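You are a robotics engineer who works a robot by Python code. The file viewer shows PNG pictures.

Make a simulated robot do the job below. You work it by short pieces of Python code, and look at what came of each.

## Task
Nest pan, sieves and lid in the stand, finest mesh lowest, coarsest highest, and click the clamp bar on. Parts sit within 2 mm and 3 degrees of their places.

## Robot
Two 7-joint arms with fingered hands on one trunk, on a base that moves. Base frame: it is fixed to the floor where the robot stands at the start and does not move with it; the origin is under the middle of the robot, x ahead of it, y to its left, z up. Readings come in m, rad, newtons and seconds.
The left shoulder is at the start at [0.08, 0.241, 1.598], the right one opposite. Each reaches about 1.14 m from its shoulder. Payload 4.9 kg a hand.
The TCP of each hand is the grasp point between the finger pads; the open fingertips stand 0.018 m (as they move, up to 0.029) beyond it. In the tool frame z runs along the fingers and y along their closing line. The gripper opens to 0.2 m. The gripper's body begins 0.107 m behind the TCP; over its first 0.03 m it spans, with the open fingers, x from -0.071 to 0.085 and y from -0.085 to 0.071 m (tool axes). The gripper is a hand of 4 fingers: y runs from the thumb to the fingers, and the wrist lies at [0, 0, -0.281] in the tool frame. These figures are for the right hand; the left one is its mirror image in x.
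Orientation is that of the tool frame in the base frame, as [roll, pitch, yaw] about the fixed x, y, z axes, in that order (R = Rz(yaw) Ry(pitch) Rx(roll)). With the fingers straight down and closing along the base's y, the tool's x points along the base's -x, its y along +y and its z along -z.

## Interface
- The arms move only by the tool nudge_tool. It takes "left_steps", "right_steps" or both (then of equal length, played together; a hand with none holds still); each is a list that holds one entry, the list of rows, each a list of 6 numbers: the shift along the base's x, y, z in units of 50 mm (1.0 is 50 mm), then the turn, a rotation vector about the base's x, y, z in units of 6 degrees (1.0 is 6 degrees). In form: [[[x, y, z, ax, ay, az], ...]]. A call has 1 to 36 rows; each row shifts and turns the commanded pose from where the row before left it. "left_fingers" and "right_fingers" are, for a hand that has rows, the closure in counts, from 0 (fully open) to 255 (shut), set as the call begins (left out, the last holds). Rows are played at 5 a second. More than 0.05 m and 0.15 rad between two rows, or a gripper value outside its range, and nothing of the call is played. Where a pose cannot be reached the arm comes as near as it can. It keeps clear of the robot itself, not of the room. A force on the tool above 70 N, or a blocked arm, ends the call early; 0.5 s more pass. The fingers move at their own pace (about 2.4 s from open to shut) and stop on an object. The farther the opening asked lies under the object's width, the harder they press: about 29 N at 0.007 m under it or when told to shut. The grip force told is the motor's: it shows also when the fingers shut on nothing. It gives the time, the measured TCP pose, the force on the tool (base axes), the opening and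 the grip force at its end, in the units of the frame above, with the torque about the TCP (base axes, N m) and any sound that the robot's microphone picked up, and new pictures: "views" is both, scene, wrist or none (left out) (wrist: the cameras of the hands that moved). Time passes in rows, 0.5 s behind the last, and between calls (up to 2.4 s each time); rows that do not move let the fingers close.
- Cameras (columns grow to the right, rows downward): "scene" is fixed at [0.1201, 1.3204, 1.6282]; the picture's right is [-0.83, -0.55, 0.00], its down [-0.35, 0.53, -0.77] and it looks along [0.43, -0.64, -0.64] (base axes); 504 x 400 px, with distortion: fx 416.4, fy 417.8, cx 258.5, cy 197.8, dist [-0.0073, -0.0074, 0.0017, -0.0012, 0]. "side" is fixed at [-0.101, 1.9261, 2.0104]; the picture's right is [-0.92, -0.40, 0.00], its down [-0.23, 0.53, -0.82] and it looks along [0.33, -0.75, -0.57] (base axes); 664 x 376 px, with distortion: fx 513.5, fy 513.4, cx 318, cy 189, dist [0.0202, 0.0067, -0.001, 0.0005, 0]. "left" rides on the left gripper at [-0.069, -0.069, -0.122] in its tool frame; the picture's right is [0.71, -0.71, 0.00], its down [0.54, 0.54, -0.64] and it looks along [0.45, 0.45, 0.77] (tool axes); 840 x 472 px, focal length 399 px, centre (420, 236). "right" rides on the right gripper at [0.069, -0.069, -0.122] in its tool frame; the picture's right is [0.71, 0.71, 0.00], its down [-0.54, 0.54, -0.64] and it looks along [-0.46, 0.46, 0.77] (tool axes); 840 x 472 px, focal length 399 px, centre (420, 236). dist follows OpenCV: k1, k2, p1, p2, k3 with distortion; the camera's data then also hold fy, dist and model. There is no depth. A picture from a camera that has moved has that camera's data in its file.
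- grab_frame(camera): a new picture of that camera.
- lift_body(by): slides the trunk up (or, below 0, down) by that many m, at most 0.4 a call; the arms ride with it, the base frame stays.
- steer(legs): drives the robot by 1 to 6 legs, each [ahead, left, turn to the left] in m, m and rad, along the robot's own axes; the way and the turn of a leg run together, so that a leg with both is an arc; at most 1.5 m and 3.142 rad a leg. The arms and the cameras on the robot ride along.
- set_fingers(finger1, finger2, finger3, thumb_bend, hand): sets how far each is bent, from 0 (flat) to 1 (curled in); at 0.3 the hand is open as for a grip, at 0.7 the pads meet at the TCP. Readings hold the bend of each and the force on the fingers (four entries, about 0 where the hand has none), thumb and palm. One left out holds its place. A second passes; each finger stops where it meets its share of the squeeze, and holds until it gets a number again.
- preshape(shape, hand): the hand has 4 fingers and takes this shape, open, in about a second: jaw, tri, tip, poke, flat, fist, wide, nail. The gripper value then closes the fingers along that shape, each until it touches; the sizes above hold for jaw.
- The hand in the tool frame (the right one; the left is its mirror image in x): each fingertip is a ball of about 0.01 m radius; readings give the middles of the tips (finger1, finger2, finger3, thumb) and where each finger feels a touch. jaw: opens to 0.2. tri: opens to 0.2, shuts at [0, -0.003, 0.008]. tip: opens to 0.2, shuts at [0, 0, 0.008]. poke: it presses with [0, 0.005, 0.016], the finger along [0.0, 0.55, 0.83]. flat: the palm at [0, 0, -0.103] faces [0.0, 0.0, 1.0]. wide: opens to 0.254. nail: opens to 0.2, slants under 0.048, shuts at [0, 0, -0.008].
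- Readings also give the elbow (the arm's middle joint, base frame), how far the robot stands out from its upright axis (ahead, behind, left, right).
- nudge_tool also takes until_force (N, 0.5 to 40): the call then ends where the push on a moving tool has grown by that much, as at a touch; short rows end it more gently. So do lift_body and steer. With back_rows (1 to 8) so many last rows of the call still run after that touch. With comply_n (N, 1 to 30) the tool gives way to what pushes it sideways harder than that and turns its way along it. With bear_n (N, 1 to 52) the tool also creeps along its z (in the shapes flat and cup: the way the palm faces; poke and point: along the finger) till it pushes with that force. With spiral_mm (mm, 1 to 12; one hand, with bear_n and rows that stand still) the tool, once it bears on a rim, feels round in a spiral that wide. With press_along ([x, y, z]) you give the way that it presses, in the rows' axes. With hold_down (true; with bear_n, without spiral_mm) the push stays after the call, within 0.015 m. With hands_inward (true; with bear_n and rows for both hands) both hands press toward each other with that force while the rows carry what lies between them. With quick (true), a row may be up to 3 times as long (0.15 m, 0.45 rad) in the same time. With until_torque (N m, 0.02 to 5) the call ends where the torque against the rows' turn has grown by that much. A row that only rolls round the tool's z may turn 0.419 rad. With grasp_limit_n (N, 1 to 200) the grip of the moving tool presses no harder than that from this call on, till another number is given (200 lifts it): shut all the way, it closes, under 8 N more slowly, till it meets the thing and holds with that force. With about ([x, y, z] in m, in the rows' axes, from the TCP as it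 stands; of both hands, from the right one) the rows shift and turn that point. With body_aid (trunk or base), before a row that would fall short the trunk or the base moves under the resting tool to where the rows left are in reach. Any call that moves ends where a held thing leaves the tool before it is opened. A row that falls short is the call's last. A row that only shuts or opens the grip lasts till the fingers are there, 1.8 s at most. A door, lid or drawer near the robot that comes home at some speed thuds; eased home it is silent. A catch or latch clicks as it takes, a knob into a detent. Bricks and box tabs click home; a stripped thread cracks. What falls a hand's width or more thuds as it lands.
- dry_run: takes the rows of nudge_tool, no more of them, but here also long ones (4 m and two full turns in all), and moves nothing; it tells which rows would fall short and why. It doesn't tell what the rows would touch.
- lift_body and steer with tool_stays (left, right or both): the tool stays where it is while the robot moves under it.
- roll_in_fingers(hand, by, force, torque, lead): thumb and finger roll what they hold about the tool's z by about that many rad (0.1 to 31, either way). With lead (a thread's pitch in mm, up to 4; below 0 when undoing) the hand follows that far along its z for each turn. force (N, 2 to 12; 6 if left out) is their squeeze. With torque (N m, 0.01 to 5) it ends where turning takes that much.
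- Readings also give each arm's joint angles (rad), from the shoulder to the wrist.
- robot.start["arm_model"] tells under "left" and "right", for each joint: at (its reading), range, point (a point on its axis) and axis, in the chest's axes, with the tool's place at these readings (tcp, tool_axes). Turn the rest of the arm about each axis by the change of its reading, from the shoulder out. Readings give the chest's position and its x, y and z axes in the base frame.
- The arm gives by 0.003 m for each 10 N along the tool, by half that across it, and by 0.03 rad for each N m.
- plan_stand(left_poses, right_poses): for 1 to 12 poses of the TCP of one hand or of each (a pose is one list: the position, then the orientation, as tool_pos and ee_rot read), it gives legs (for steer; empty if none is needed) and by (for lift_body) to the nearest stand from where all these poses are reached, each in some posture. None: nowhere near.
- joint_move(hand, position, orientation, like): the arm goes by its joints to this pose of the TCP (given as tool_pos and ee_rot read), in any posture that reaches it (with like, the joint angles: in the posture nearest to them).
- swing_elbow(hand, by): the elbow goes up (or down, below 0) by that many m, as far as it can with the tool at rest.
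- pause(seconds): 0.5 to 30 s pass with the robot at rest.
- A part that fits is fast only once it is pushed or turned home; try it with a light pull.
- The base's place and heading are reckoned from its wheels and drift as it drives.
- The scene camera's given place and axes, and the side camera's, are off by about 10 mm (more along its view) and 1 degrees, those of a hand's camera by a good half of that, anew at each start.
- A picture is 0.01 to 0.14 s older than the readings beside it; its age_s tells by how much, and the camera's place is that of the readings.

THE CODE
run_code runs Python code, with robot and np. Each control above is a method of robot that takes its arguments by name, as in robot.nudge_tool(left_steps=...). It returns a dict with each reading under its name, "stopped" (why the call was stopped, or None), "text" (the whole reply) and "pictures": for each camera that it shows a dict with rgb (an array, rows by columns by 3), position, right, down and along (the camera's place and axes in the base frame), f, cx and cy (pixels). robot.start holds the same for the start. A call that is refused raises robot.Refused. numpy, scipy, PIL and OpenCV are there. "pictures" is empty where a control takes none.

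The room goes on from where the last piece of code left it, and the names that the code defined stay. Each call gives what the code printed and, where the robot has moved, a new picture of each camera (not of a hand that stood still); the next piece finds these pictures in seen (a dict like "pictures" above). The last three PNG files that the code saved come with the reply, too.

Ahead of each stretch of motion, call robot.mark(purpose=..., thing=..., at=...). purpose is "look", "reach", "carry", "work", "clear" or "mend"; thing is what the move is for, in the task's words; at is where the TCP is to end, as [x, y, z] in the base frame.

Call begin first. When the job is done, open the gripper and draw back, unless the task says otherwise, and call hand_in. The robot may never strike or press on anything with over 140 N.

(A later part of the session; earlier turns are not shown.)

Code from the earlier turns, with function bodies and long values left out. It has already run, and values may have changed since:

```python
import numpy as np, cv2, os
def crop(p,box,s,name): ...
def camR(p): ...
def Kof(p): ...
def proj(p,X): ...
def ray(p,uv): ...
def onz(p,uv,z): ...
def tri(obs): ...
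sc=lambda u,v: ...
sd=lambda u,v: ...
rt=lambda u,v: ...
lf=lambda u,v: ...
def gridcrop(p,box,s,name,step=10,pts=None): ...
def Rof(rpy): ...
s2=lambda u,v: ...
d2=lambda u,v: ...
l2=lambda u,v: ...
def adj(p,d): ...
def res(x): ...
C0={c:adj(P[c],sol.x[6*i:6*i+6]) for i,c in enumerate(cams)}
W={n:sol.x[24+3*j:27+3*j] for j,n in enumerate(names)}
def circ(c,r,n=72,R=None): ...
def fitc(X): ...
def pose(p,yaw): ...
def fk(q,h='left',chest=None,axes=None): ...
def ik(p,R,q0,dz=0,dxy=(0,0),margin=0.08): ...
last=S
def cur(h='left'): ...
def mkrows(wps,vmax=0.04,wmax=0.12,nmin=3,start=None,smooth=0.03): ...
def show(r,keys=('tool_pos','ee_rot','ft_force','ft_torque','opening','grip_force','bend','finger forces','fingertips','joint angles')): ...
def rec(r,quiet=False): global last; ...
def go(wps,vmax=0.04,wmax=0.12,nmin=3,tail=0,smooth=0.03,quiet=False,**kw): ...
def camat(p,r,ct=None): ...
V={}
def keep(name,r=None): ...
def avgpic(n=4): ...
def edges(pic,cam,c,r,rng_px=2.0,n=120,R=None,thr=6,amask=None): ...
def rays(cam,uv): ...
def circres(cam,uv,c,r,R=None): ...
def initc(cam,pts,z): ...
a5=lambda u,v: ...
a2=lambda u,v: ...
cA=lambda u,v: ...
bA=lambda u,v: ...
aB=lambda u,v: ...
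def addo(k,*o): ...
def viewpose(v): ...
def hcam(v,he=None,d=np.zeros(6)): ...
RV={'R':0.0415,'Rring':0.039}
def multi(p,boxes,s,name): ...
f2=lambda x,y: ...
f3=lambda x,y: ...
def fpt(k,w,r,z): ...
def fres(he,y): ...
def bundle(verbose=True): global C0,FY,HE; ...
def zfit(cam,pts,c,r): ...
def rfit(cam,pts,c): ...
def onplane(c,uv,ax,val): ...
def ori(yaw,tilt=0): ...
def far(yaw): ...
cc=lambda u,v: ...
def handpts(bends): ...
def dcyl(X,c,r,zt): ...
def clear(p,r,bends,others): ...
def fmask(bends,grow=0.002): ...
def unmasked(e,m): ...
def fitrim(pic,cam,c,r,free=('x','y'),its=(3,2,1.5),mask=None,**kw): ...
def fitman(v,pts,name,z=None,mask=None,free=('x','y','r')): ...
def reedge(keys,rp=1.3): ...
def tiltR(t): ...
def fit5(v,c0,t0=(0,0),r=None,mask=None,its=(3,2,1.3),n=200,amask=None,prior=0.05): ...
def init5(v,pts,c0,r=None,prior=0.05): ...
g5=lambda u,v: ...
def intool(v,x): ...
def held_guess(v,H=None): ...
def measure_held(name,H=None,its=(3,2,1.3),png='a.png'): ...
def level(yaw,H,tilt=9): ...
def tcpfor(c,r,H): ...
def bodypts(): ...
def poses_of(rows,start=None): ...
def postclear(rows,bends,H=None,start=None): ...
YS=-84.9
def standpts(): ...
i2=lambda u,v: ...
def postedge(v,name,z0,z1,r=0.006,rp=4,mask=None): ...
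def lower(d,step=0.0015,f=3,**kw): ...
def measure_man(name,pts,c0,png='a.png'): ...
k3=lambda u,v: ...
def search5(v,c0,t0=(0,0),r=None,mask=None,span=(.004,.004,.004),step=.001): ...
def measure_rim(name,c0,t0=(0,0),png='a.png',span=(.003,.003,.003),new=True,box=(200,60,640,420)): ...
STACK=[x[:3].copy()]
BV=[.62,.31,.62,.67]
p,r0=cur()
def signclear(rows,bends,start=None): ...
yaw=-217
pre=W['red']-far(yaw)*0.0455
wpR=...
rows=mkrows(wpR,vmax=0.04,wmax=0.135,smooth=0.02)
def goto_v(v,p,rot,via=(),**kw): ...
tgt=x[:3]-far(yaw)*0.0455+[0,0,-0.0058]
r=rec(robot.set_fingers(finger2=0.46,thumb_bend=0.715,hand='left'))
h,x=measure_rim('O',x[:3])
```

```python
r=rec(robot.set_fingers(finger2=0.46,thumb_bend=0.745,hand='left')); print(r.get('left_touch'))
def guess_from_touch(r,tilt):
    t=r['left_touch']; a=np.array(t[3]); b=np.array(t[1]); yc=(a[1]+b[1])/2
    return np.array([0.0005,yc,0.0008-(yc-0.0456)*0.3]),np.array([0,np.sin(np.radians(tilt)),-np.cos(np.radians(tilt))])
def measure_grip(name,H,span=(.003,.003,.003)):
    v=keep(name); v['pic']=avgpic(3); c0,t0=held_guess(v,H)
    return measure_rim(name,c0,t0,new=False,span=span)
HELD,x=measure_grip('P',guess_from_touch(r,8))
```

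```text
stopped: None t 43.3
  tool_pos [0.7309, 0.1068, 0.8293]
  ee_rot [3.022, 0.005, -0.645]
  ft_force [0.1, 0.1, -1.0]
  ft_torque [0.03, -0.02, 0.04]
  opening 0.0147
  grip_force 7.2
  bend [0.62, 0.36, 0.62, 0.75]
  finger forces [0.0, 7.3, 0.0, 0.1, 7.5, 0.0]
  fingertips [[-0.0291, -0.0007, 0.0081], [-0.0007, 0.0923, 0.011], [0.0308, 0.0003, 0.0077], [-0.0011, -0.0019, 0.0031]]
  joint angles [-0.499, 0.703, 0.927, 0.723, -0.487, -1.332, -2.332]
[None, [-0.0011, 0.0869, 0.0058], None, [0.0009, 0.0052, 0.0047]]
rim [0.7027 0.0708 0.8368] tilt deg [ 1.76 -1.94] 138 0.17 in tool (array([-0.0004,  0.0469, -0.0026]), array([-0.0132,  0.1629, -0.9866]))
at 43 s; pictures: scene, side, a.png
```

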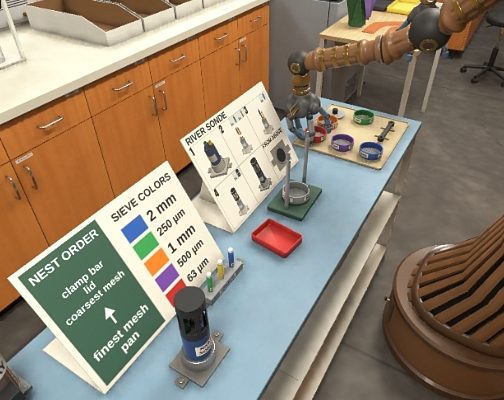

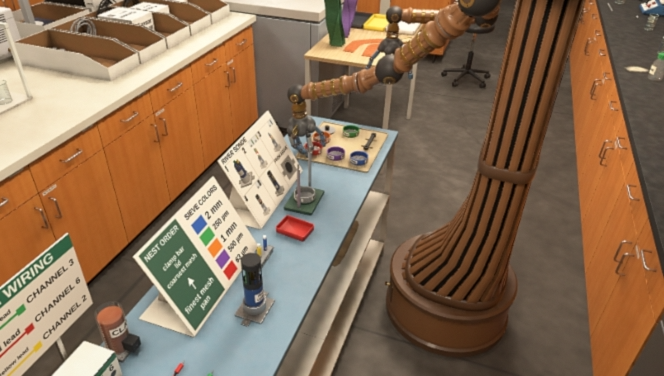

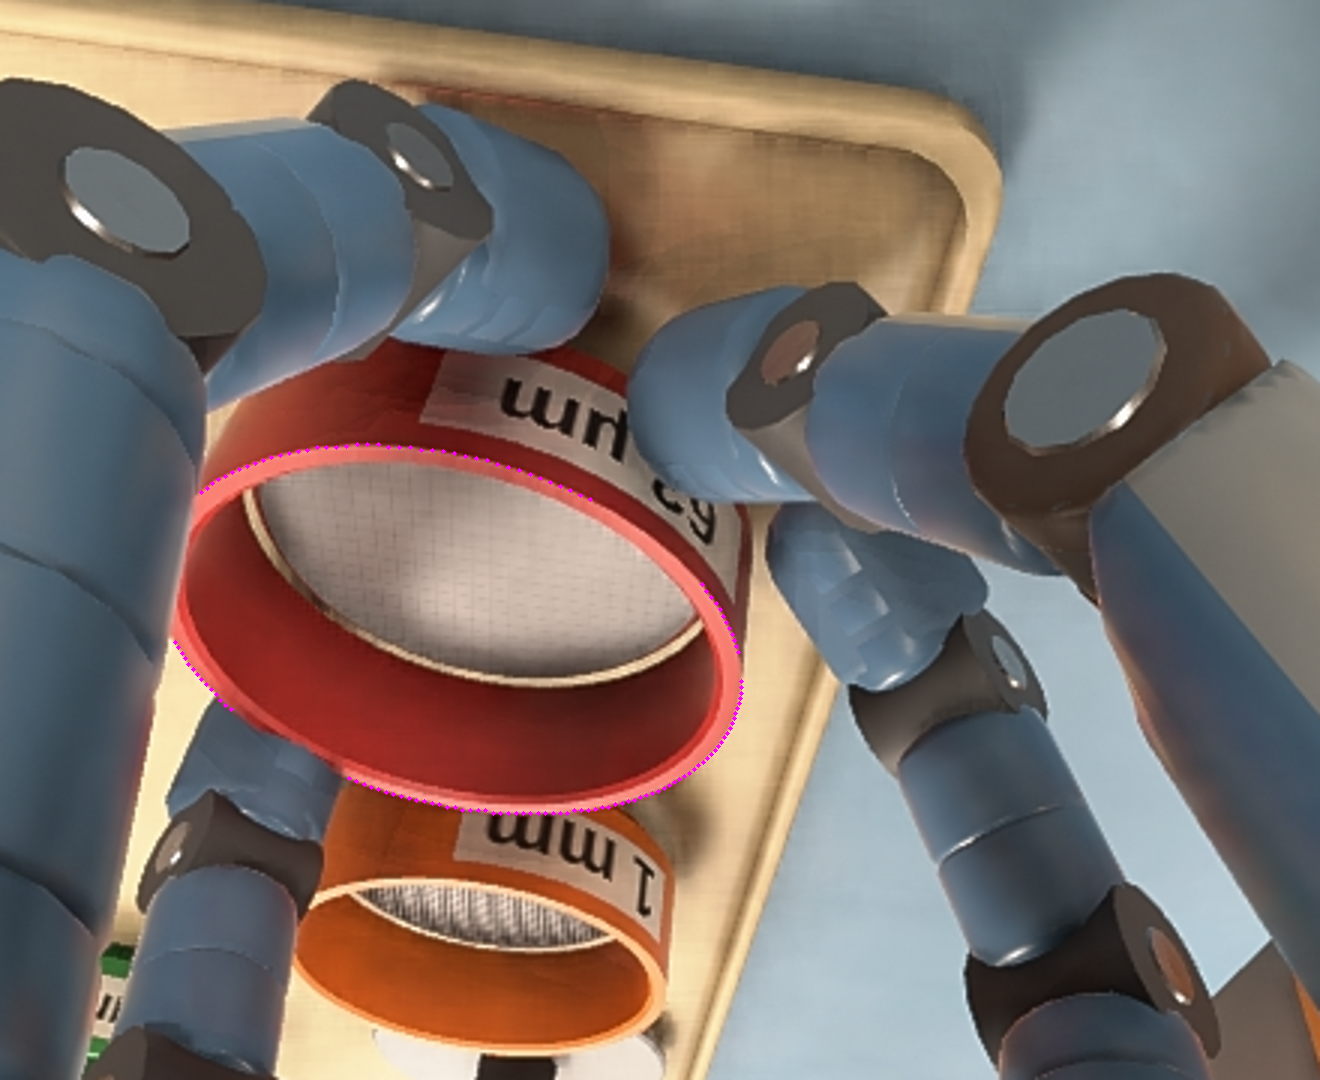

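```python
def plan_carry(v,H,c,vias,dz_entry=0.015):
    rs=level(YS,H); hov=tcpfor(c,rs,H)
    wp=list(vias)+[(hov-far(YS)*0.095+[0,-0.015,dz_entry+0.003],rs),(hov-far(YS)*0.018+[0,0,dz_entry],rs),(hov,rs)]
    return wp
def carry(v,H,c,vias,thing,vmax=0.036,wmax=0.135):
    wp=plan_carry(v,H,c,vias); st=viewpose(v)
    rows=mkrows(wp,vmax,wmax,start=st,smooth=0.018)
    # ease the last stretch between the posts
    rows=rows[:-4]+[[a/2 for a in q] for q in rows[-4:] for _ in range(2)]
    pc=postclear(rows,last['left_bend'],H,start=st); sg=signclear(rows,last['left_bend'],start=st); print(len(rows),pc,sg)
    t=robot.dry_run(left_steps=[rows])['text']; print(t)
    assert pc[0]>0.007 and sg[0]>0.015 and 'every row is in reach' in t and len(rows)<=35
    robot.mark(purpose="carry",thing=thing,at=[float(a) for a in wp[-1][0]-[0,0,0.012]])
    r=rec(robot.nudge_tool(left_steps=[rows+[[0.]*6]])); print('  touch',r.get('left_touch')); return r
AX=np.array([0.5850,0.4271])
p,r0=viewpose(V['P'])
r=carry(V['P'],HELD,np.r_[AX,0.883],[(p+[0,0,0.035],None),(p+[-0.03,0.005,0.07],level(-208,HELD)),((0.47,0.25,0.905),level(-108,HELD))],"63 µm sieve (red)")
HELD,x=measure_grip('Q',HELD,span=(.0015,.0015,.0015)); print('err',x[:2]-AX)
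print(postedge(V['Q'],'post_near_top',0.86,0.92)[0][:,1:].T*1000)
```

```text
29 (np.float64(0.0121), 'post_near_top', array([0.539, 0.423, 0.873]), array([ 0.05 ,  0.05 , -0.103,  0.   ])) (np.float64(0.0203), array([0.731, 0.108, 0.829]), array([-0.069, -0.069, -0.122,  0.025]))
every row is in reach
left fingertips at the last pose, as now bent (base frame): [[0.543, 0.394, 0.866], [0.633, 0.431, 0.878], [0.538, 0.453, 0.865], [0.538, 0.423, 0.87]]
stopped: None t 49.8
  tool_pos [0.5399, 0.4233, 0.8743]
  ee_rot [2.978, 0.006, 1.66]
  ft_force [0.0, 0.2, -1.0]
  ft_torque [0.03, 0.03, 0.01]
  opening 0.0149
  grip_force 6.7
  bend [0.62, 0.36, 0.62, 0.75]
  finger forces [0.0, 6.9, 0.0, 0.0, 6.9, 0.1]
  fingertips [[-0.0291, -0.0007, 0.0081], [-0.0007, 0.0923, 0.011], [0.0308, 0.0003, 0.0077], [-0.0011, -0.0019, 0.0031]]
  joint angles [-0.99, 0.414, 1.819, 1.695, -0.279, -1.471, -0.771]
  ["left joints allow a turn about the tool's z of: [2.618, -4.887]"]
  touch [None, [-0.001, 0.0876, 0.0064], None, [0.0009, 0.0045, 0.0041]]
rim [0.5852 0.4278 0.8845] tilt deg [0.1  0.16] 139 0.24 in tool (array([-0.0006,  0.047 , -0.0031]), array([-0.0072,  0.1658, -0.9861]))
err [0.0002 0.0007]
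[[ 0.2922 -0.2356 -0.3868 -0.3809 -0.3751 -0.3692 -0.3149 -0.429  -0.3517 -0.4611 -0.4306 -0.3341 -0.4158 -0.4729]
 [10.1404 11.5288 11.3296 11.6445 11.95   11.4585 11.6608 11.5233 11.6718 11.6311 11.7733 11.9554 11.7811 11.6561]]
at 50 s; pictures: scene, left, side, a.png
```

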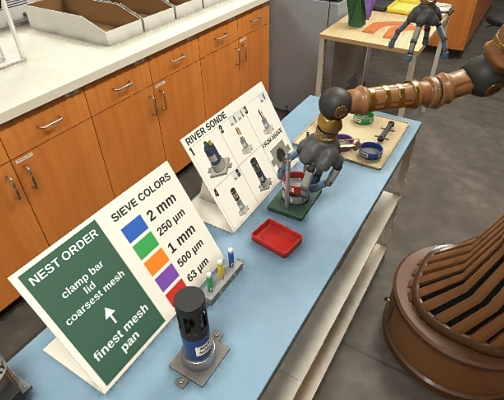

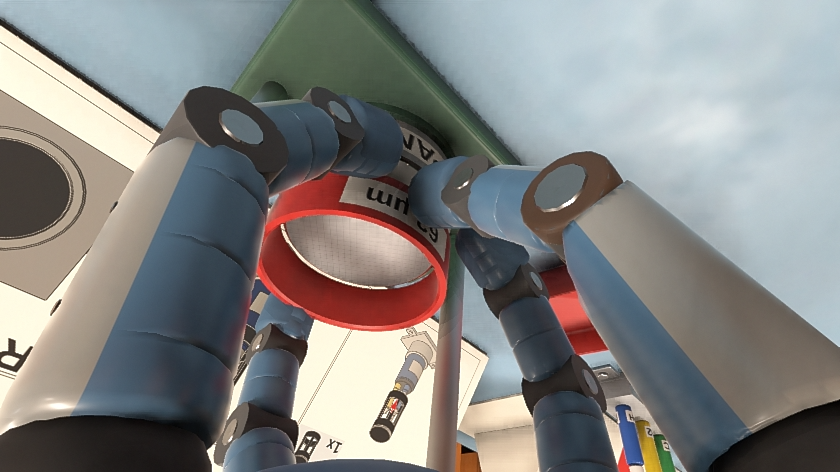

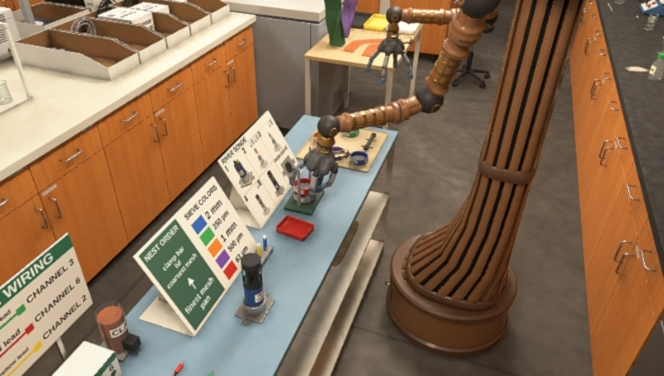

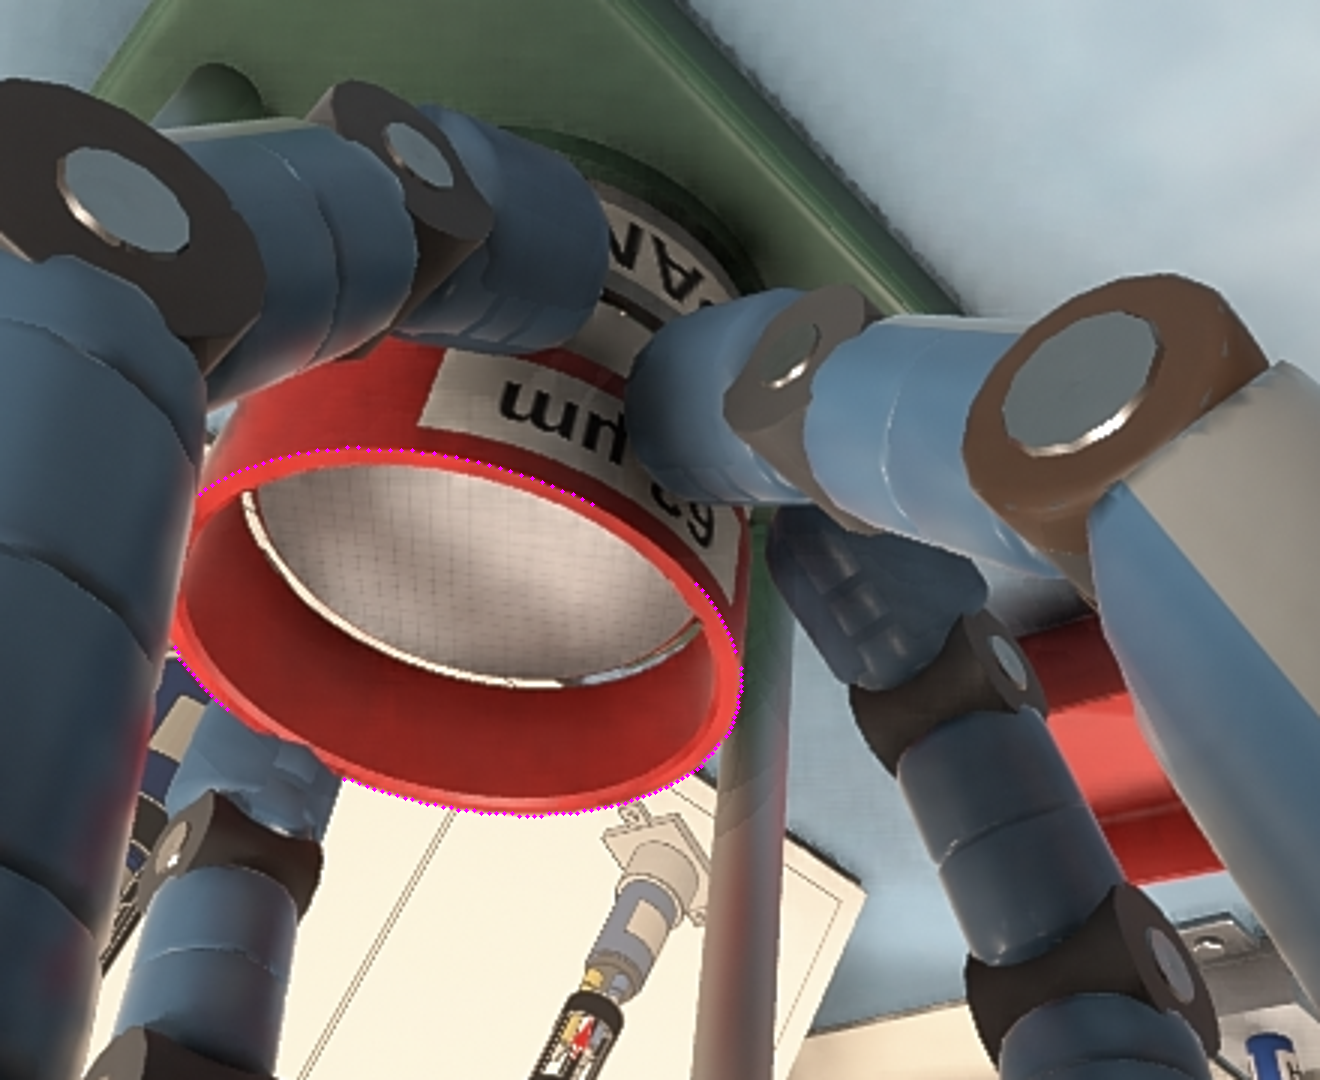

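```python
def seat(dxy,d,step=0.0015,f=3,**kw):
    n=int(np.ceil(d/step)); rows=[[0,0,-d/n/0.05,0,0,0] for _ in range(n)]
    for i in range(2): rows[i][0]=float(dxy[0])/2/0.05; rows[i][1]=float(dxy[1])/2/0.05
    r=rec(robot.nudge_tool(left_steps=[rows],until_force=f,**kw)); print('  touch',r.get('left_touch')); return r
r=seat([0.0001,-0.0009],0.019)
HELD,x=measure_grip('R',HELD,span=(.002,.002,.002)); print('err',x[:2]-AX,'dz',x[2]-STACK[-1][2])
```

```text
stopped: stopped in row 13 (left hand): the force on the tool changed by as much as was asked; the commanded pose now lies on the row's line, as far along as the tool got t 52.9
  tool_pos [0.5393, 0.4224, 0.8587]
  ee_rot [2.973, 0.005, 1.659]
  ft_force [-0.6, 0.4, 2.2]
  ft_torque [-0.01, -0.1, 0.01]
  opening 0.0149
  grip_force 7.8
  bend [0.62, 0.36, 0.62, 0.75]
  finger forces [0.1, 7.3, 0.0, 0.1, 7.3, 0.0]
  fingertips [[-0.0291, -0.0007, 0.0081], [-0.0005, 0.0944, 0.0111], [0.0308, 0.0003, 0.0077], [0.0, -0.0009, 0.0031]]
  joint angles [-0.991, 0.405, 1.826, 1.656, -0.269, -1.431, -0.766]
  ["left joints allow a turn about the tool's z of: [2.618, -4.887]", "stopped in row 13 (left hand): the force on the tool changed by as much as was asked; the commanded pose now lies on the row's line, as far along as the tool got"]
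  touch [None, [-0.0017, 0.0881, 0.0054], None, [0.0006, 0.0059, 0.0046]]
rim [0.5855 0.4269 0.8701] tilt deg [-0.17  0.02] 142 0.2 in tool (array([-0.0004,  0.0477, -0.0033]), array([-0.002 ,  0.1679, -0.9858]))
err [ 0.0005 -0.0002] dz 0.023951386904775718
at 53 s; pictures: scene, left, side, a.png
```

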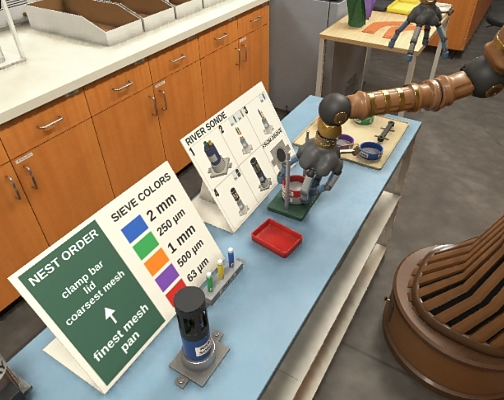

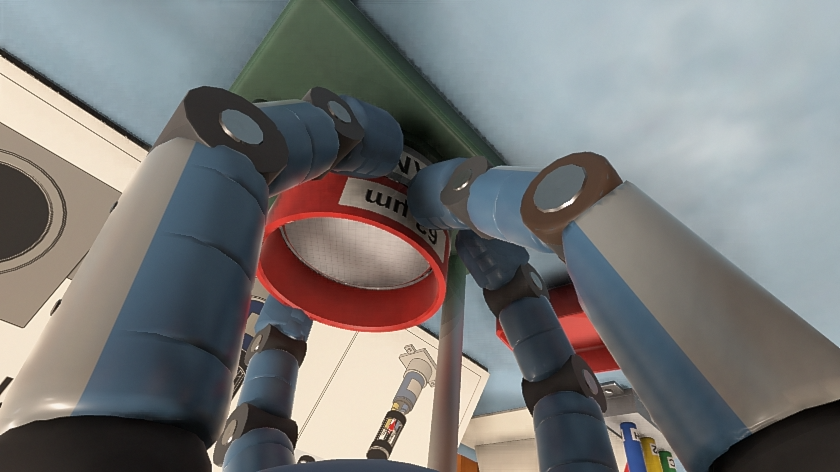

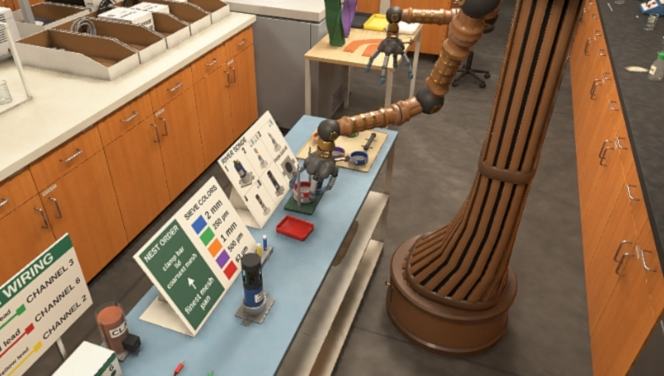

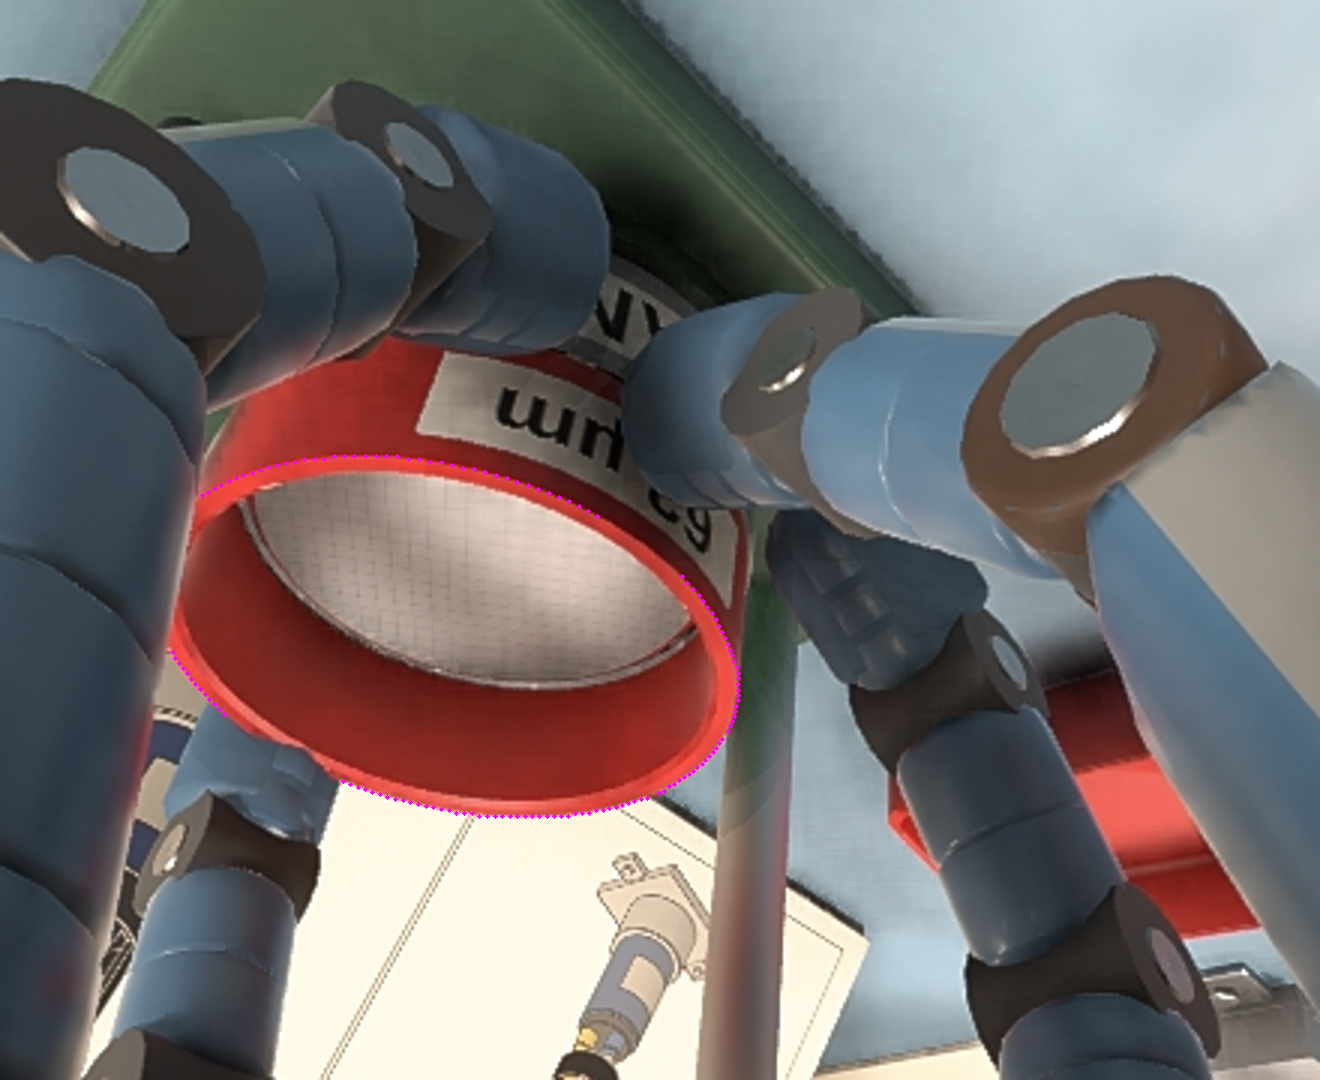

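```python
robot.mark(purpose="clear",thing="63 µm sieve (red)",at=[0.445,0.405,0.91])
r=rec(robot.set_fingers(finger2=0.31,thumb_bend=0.67,hand='left')); print(r.get('left_touch'))
h,x=measure_rim('S',x[:3],span=(.002,.002,.0015)); print('err',x[:2]-AX,'dz',x[2]-STACK[-1][2])
```

```text
stopped: None t 54.6
  tool_pos [0.5381, 0.4219, 0.8577]
  ee_rot [2.977, 0.004, 1.661]
  ft_force [0.6, -0.3, -0.5]
  ft_torque [0.03, -0.01, -0.02]
  opening 0.0189
  grip_force 0.1
  bend [0.62, 0.31, 0.62, 0.67]
  finger forces [0.0, 0.0, 0.1, 0.1, 0.0, 0.0]
  fingertips [[-0.0291, -0.0007, 0.0081], [-0.0001, 0.1066, 0.0079], [0.0308, 0.0003, 0.0077], [-0.0003, -0.0168, 0.0078]]
  joint angles [-0.99, 0.405, 1.822, 1.655, -0.272, -1.433, -0.764]
None
rim [0.5833 0.4267 0.8694] tilt deg [-0.11  0.04] 160 0.19 in tool (array([ 0.0001,  0.0459, -0.0043]), array([-0.0026,  0.1646, -0.9864]))
err [-0.0017 -0.0004] dz 0.023331450208536997
at 55 s; pictures: scene, left, side, a.png
```

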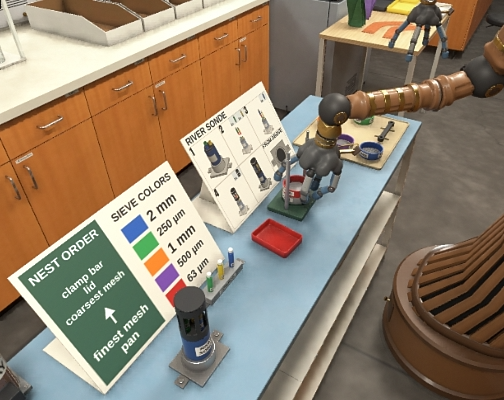

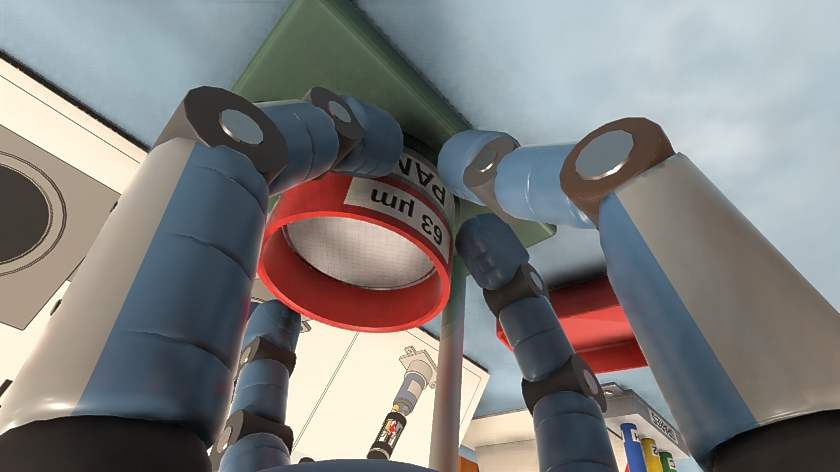

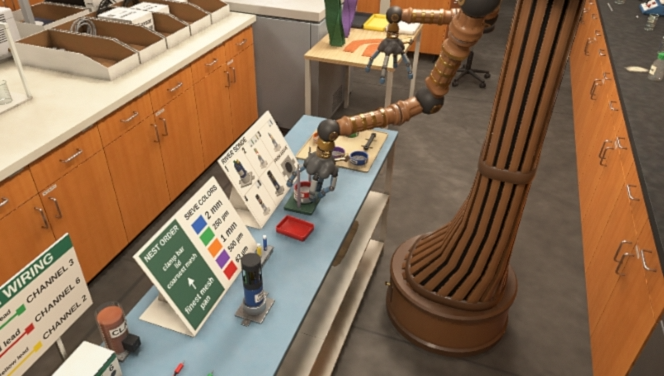

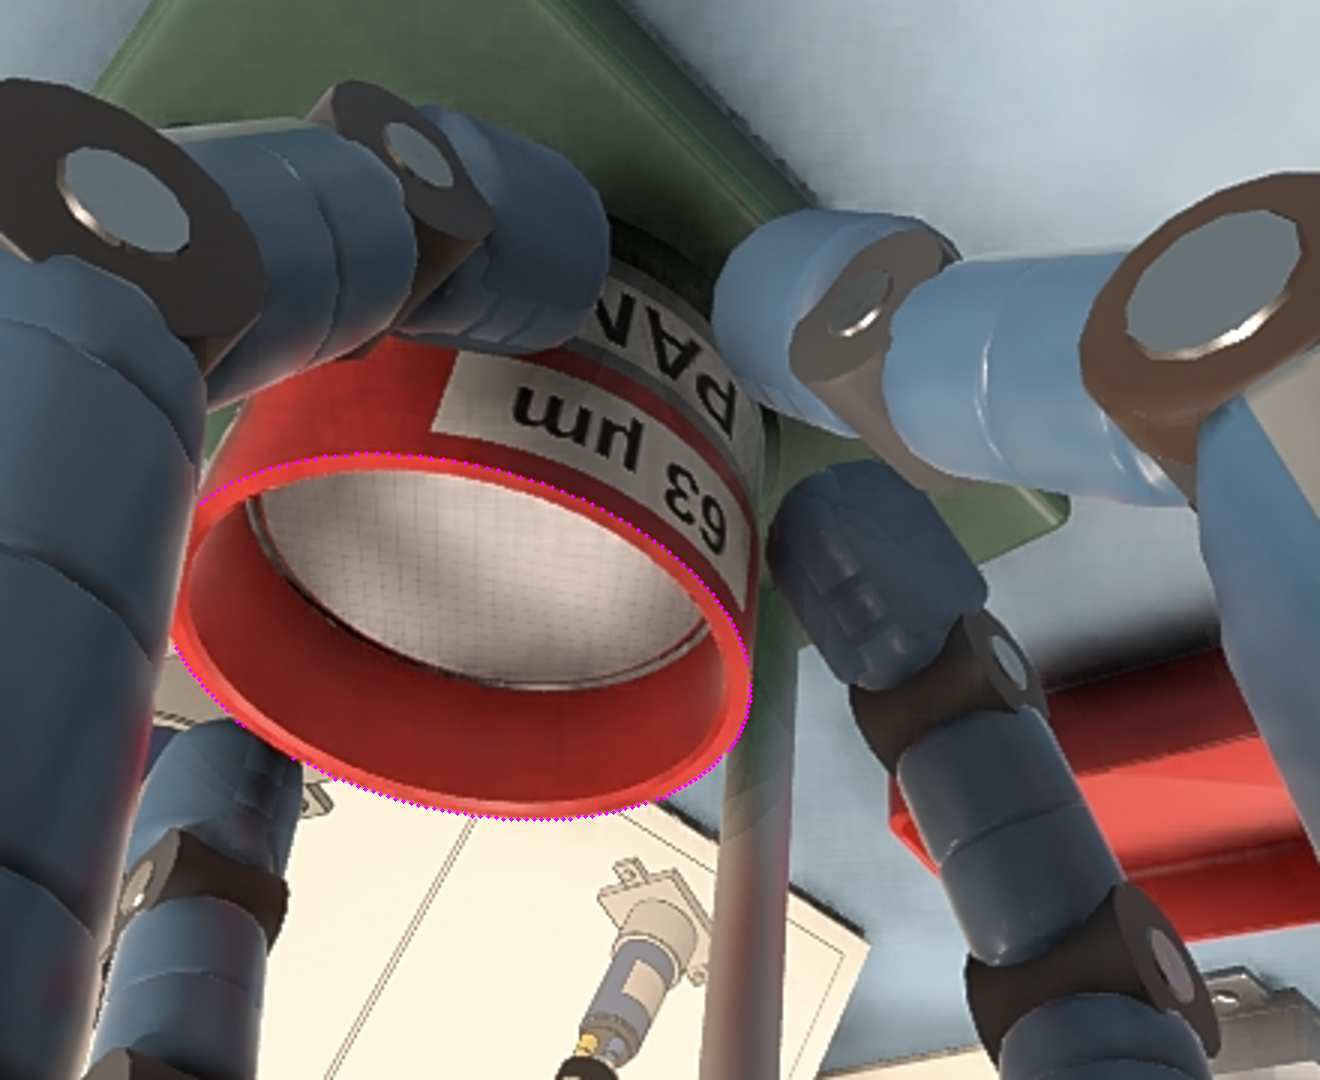

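```python
def postoff(k,name='post_near_top',z0=None,z1=None):
    v=V[k]; z=v['pos'][2]
    o,s_=postedge(v,name,z0 or z-0.01,z1 or z+0.05); g=np.abs(o[:,2]-0.0118)<0.0005
    return np.median(o[g,1]) if g.any() else np.nan,int(g.sum()),s_[:2]
for k in 'IJKLQRS': print(k,postoff(k),viewpose(V[k])[0],V[k]['pos'])
c=hcam(V['Q'])
pp=[circ(np.r_[W['post_far_base'][:2],0.818],0.006,16),circ(np.r_[W['ring'][:2],0.818],0.044,60),circ(np.r_[STACK[0][:2],0.822],RV['R'],60),circ(STACK[0],RV['R'],60)]
gridcrop(V['Q']['pic'],(230,60,480,200),6,'a.png',pts=proj(c,np.vstack(pp)))
gridcrop(V['S']['pic'],(370,100,480,300),7,'b.png')
```

```text
I (np.float64(6.328800748830768e-05), 8, array([-0.6315,  0.7753])) [0.4627 0.4119 0.8741] [0.4621 0.4118 0.8742]
J (np.float64(5.197273580126021e-05), 13, array([-0.7825,  0.6227])) [0.5361 0.4223 0.8465] [0.5368 0.4214 0.8457]
K (np.float64(-0.0005843543145288648), 14, array([-0.7847,  0.6199])) [0.5375 0.4223 0.8381] [0.5371 0.4218 0.838 ]
L (np.float64(-0.0003732251761280022), 14, array([-0.7848,  0.6197])) [0.5364 0.4217 0.8384] [0.5367 0.4214 0.8389]
Q (np.float64(-0.00037548772833661815), 14, array([-0.7811,  0.6244])) [0.5395 0.4243 0.8738] [0.5399 0.4233 0.8743]
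R (np.float64(-7.830082965673335e-05), 12, array([-0.7817,  0.6237])) [0.5391 0.4231 0.8588] [0.5393 0.4224 0.8587]
S (np.float64(0.00010859511387328069), 13, array([-0.7834,  0.6215])) [0.5389 0.4225 0.8577] [0.5381 0.4219 0.8577]
at 55 s; pictures: a.png, b.png
```

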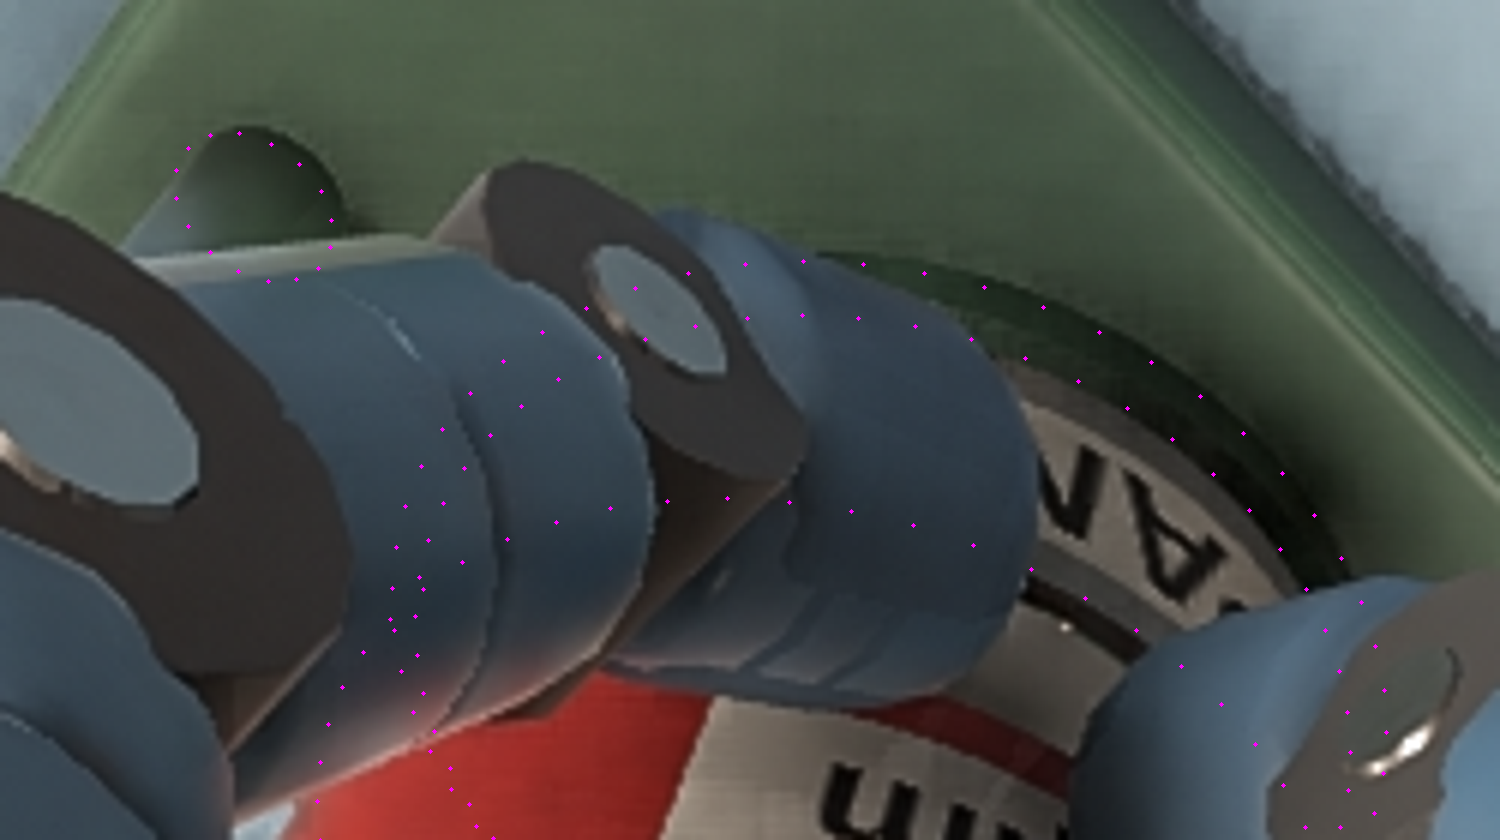

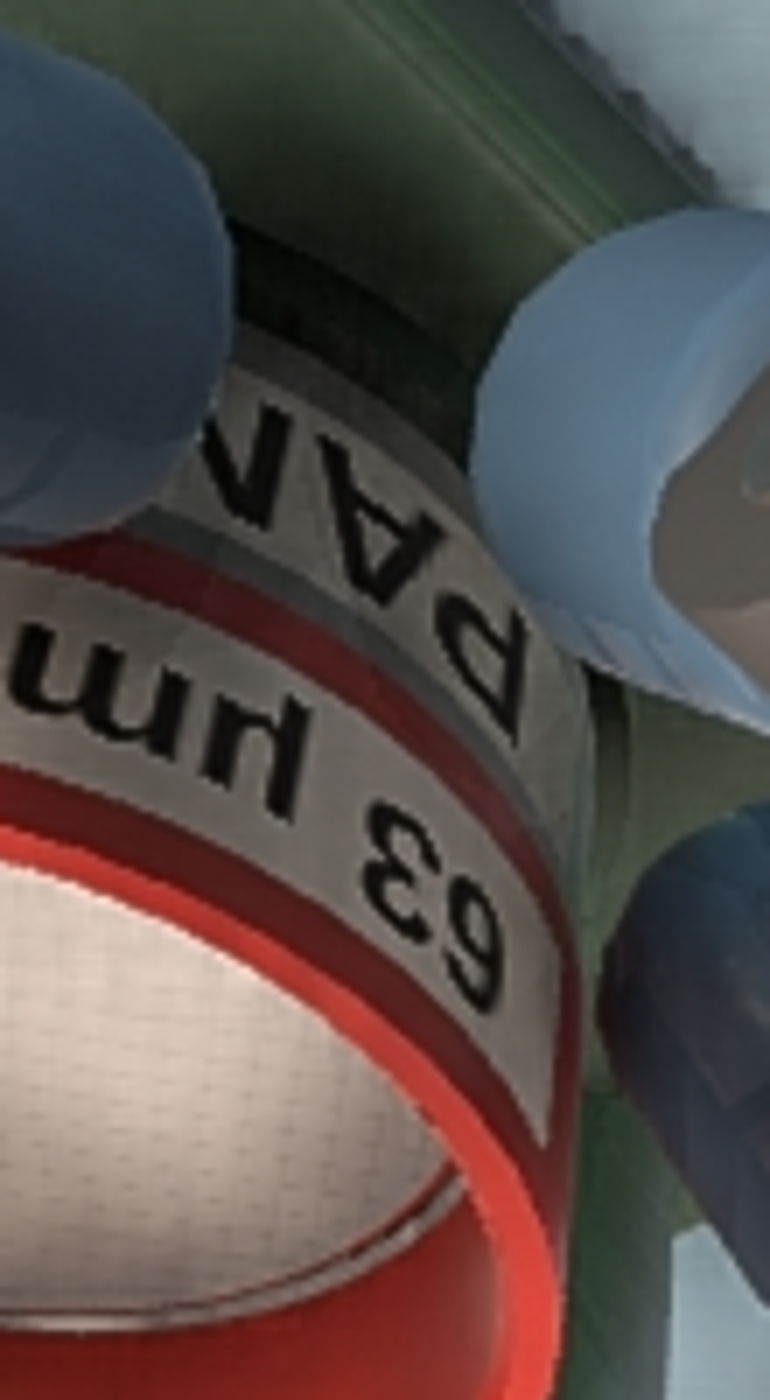

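```python
f_=far(YS)
robot.mark(purpose="mend",thing="63 µm sieve (red)",at=[0.545,0.423,0.855])
def relrows(ds,**kw):
    r=rec(robot.nudge_tool(left_steps=[[[float(a)/0.05 for a in d]+[0.,0.,0.] for d in ds]],**kw)); print('  touch',r.get('left_touch')); return r
r=relrows([f_*0.002+[0,0,-0.0015]]*2+[f_*0.0012]*2,until_force=4)
h,x=measure_rim('T',x[:3]+[0.001,0,0],span=(.002,.002,.0015)); po=postoff('T'); print('err',x[:2]-W['ring'][:2],po)
```

```text
stopped: None t 55.9
  tool_pos [0.5458, 0.4224, 0.8546]
  ee_rot [2.977, 0.004, 1.661]
  ft_force [-1.1, -0.2, -0.6]
  ft_torque [0.0, 0.02, -0.03]
  opening 0.0193
  grip_force 0.4
  bend [0.62, 0.31, 0.62, 0.67]
  finger forces [0.3, 0.0, 0.4, 0.0, 0.1, 0.1]
  fingertips [[-0.0307, 0.0, 0.0082], [-0.0001, 0.1066, 0.0079], [0.0308, 0.0003, 0.0077], [-0.0003, -0.0168, 0.0078]]
  joint angles [-0.96, 0.405, 1.791, 1.632, -0.276, -1.424, -0.757]
  ["left joints allow a turn about the tool's z of: [3.84, -4.887]"]
  touch [[-0.0235, 0.0074, 0.0085], None, [0.0243, 0.0059, 0.0089], None]
rim [0.5863 0.4275 0.8695] tilt deg [ 0.01 -0.01] 164 0.17 in tool (array([ 0.0005,  0.0427, -0.008 ]), array([-0.0032,  0.1642, -0.9864]))
err [0.0008 0.0001] (np.float64(-0.00020057580790700048), 11, array([-0.8008,  0.599 ]))
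at 56 s; pictures: scene, left, side, a.png
```

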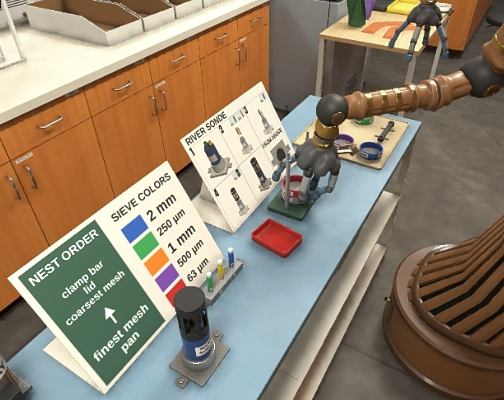

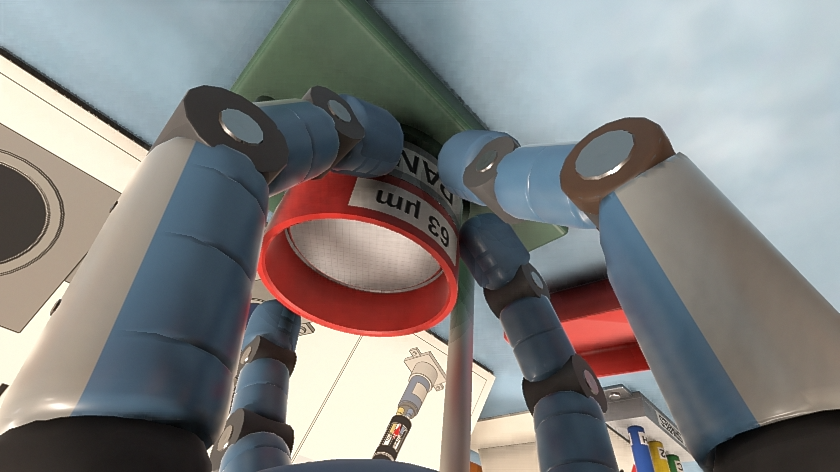

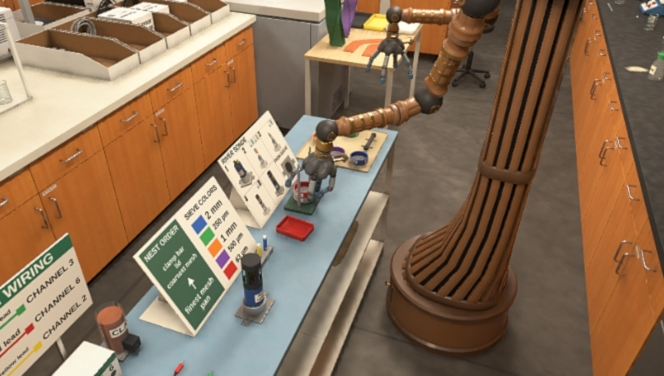

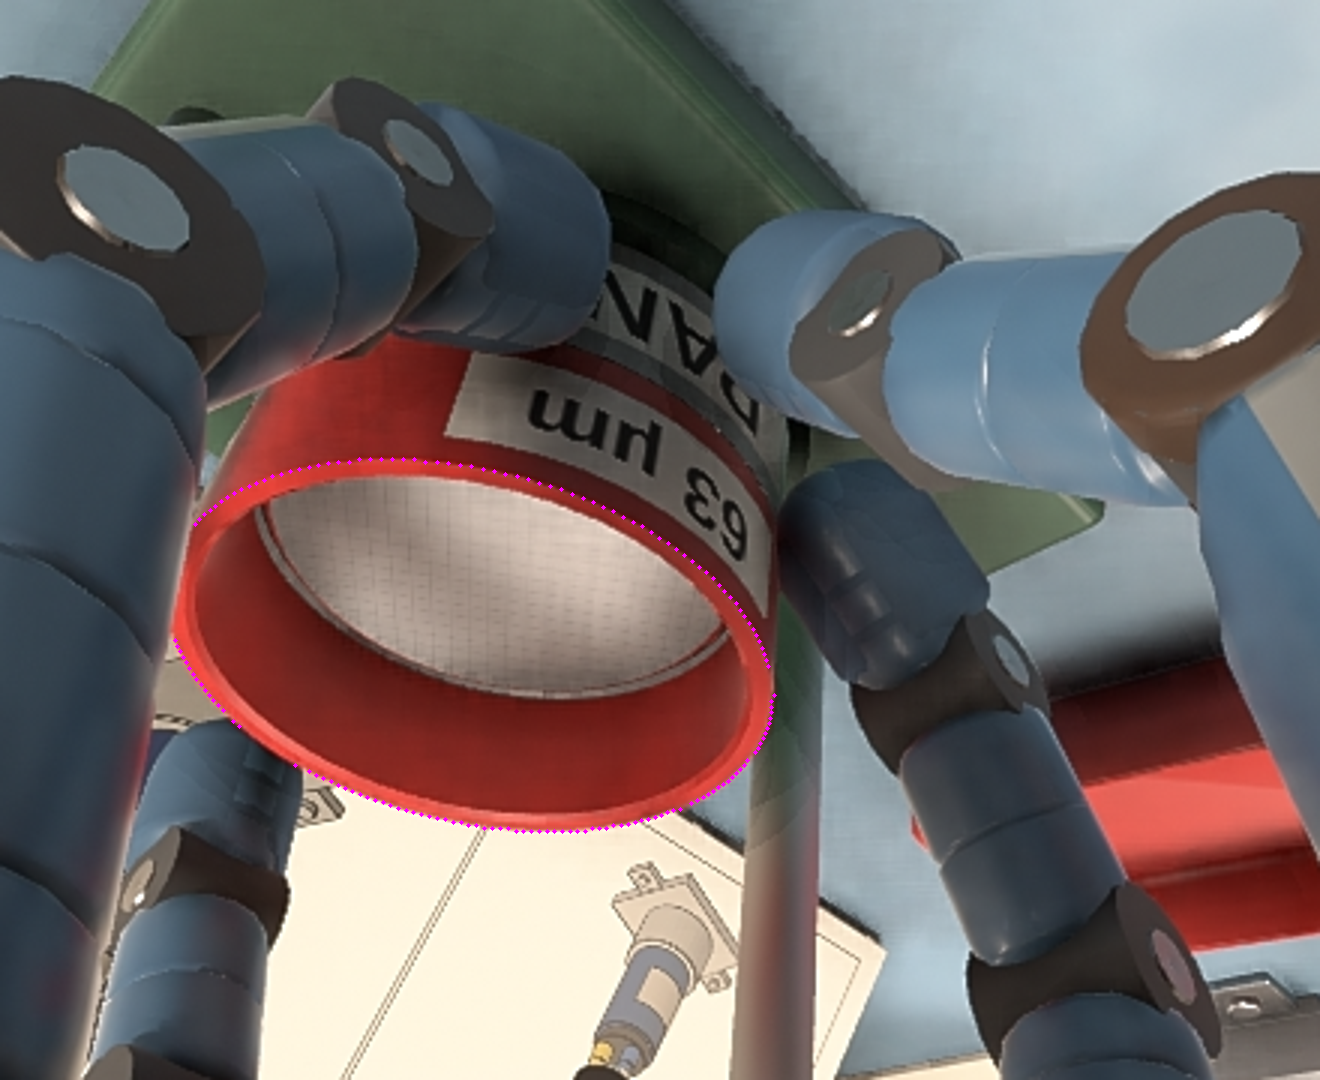

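```python
STACK.append(x[:3].copy()); AX=W['ring'][:2].copy()
def leave(v,pre,rot,vias,thing,zf,up=0.042):
    p,r0=viewpose(v)
    wp=[(p-f_*0.004,None),(p-f_*0.005+[0,0,up],None),(p-f_*0.102+[0,-0.01,up+0.008],None)]+list(vias)+[(pre,rot)]
    rows=[list(-f_*0.003/0.05)+[0.,0.,0.]]
    rows+=mkrows(wp[1:],0.04,0.135,start=(p-f_*0.003,r0),smooth=0.018)
    rows=[[float(a) for a in q] for q in rows]
    pc=postclear(rows,last['left_bend'],start=(p,r0)); sg=signclear(rows,last['left_bend'],start=(p,r0)); print(len(rows),pc,sg)
    t=robot.dry_run(left_steps=[rows])['text']; print(t)
    assert pc[0]>0.006 and sg[0]>0.015 and 'every row is in reach' in t and len(rows)<=35
    robot.mark(purpose="reach",thing=thing,at=[float(pre[0]),float(pre[1]),zf])
    return rec(robot.nudge_tool(left_steps=[rows+[[0.]*6]]))
yaw=-58
pre=W['green']-far(yaw)*0.0455; pre[2]=0.862
r=leave(V['T'],pre,ori(yaw,7),[((0.45,0.27,0.905),ori(-84,8)),(pre+[-0.005,0.03,0.022],ori(yaw-2,7))],"250 µm sieve (green)",0.828,up=0.046)
h,x=measure_rim('U',W['green']); print(x[:3]-W['green'])
```

```text
22 (np.float64(0.0095), 'post_far_top', array([0.546, 0.423, 0.855]), array([-0.05 ,  0.05 , -0.103,  0.   ])) (np.float64(0.0389), array([0.546, 0.423, 0.855]), array([0.   , 0.107, 0.008, 0.012]))
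every row is in reach
left fingertips at the last pose, as now bent (base frame): [[0.584, -0.207, 0.855], [0.658, -0.125, 0.867], [0.552, -0.156, 0.854], [0.554, -0.191, 0.852]]
stopped: stopped in row 2 (left hand): the held thing left the tool; the commanded pose is now the measured one t 56.6
  tool_pos [0.5455, 0.4228, 0.8544]
  ee_rot [2.979, 0.005, 1.662]
  ft_force [-0.8, -0.3, -0.5]
  ft_torque [-0.02, 0.02, -0.01]
  opening 0.0194
  grip_force 0.2
  bend [0.62, 0.31, 0.62, 0.67]
  finger forces [0.5, 0.0, 0.5, 0.1, 0.0, 0.0]
  fingertips [[-0.0307, 0.0, 0.0082], [-0.0001, 0.1066, 0.0079], [0.0286, 0.0004, 0.0077], [-0.0003, -0.0168, 0.0078]]
  joint angles [-0.962, 0.403, 1.791, 1.632, -0.274, -1.424, -0.756]
  ["left joints allow a turn about the tool's z of: [3.84, -4.887]", 'stopped in row 2 (left hand): the held thing left the tool; the commanded pose is now the measured one']
Traceback (most recent call last):
  File "code30", line 7, in <lambda>
    s=least_squares(lambda y:np.r_[circres(cam,e,y[:3],r,tiltR(y[3:])),y[3:]/prior*0.3],x,loss='cauchy',f_scale=0.4,x_scale=[.001]*3+[.01]*2); x=s.x
                                   ~~~~~~~^^^^^^^^^^^^^^^^^^^^^^^^^^^^
  File "code12", line 25, in circres
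    f0=f(uv); return f0/np.hypot(f(uv+[1,0])-f0,f(uv+[0,1])-f0)
  File "code12", line 23, in f
    d=rays(cam,uv); X=cam['position']+d*(((c-cam['position'])@n)/(d@n))[:,None]
  File "code12", line 18, in rays
    uv=np.atleast_2d(uv); return np.c_[(uv[:,0]-cam['cx'])/cam['f'],(uv[:,1]-cam['cy'])/cam['f'],np.ones(len(uv))]@camR(cam)
                                        ~~^^^^^
IndexError: index 0 is out of bounds for axis 1 with size 0
at 57 s; pictures: scene, side
```

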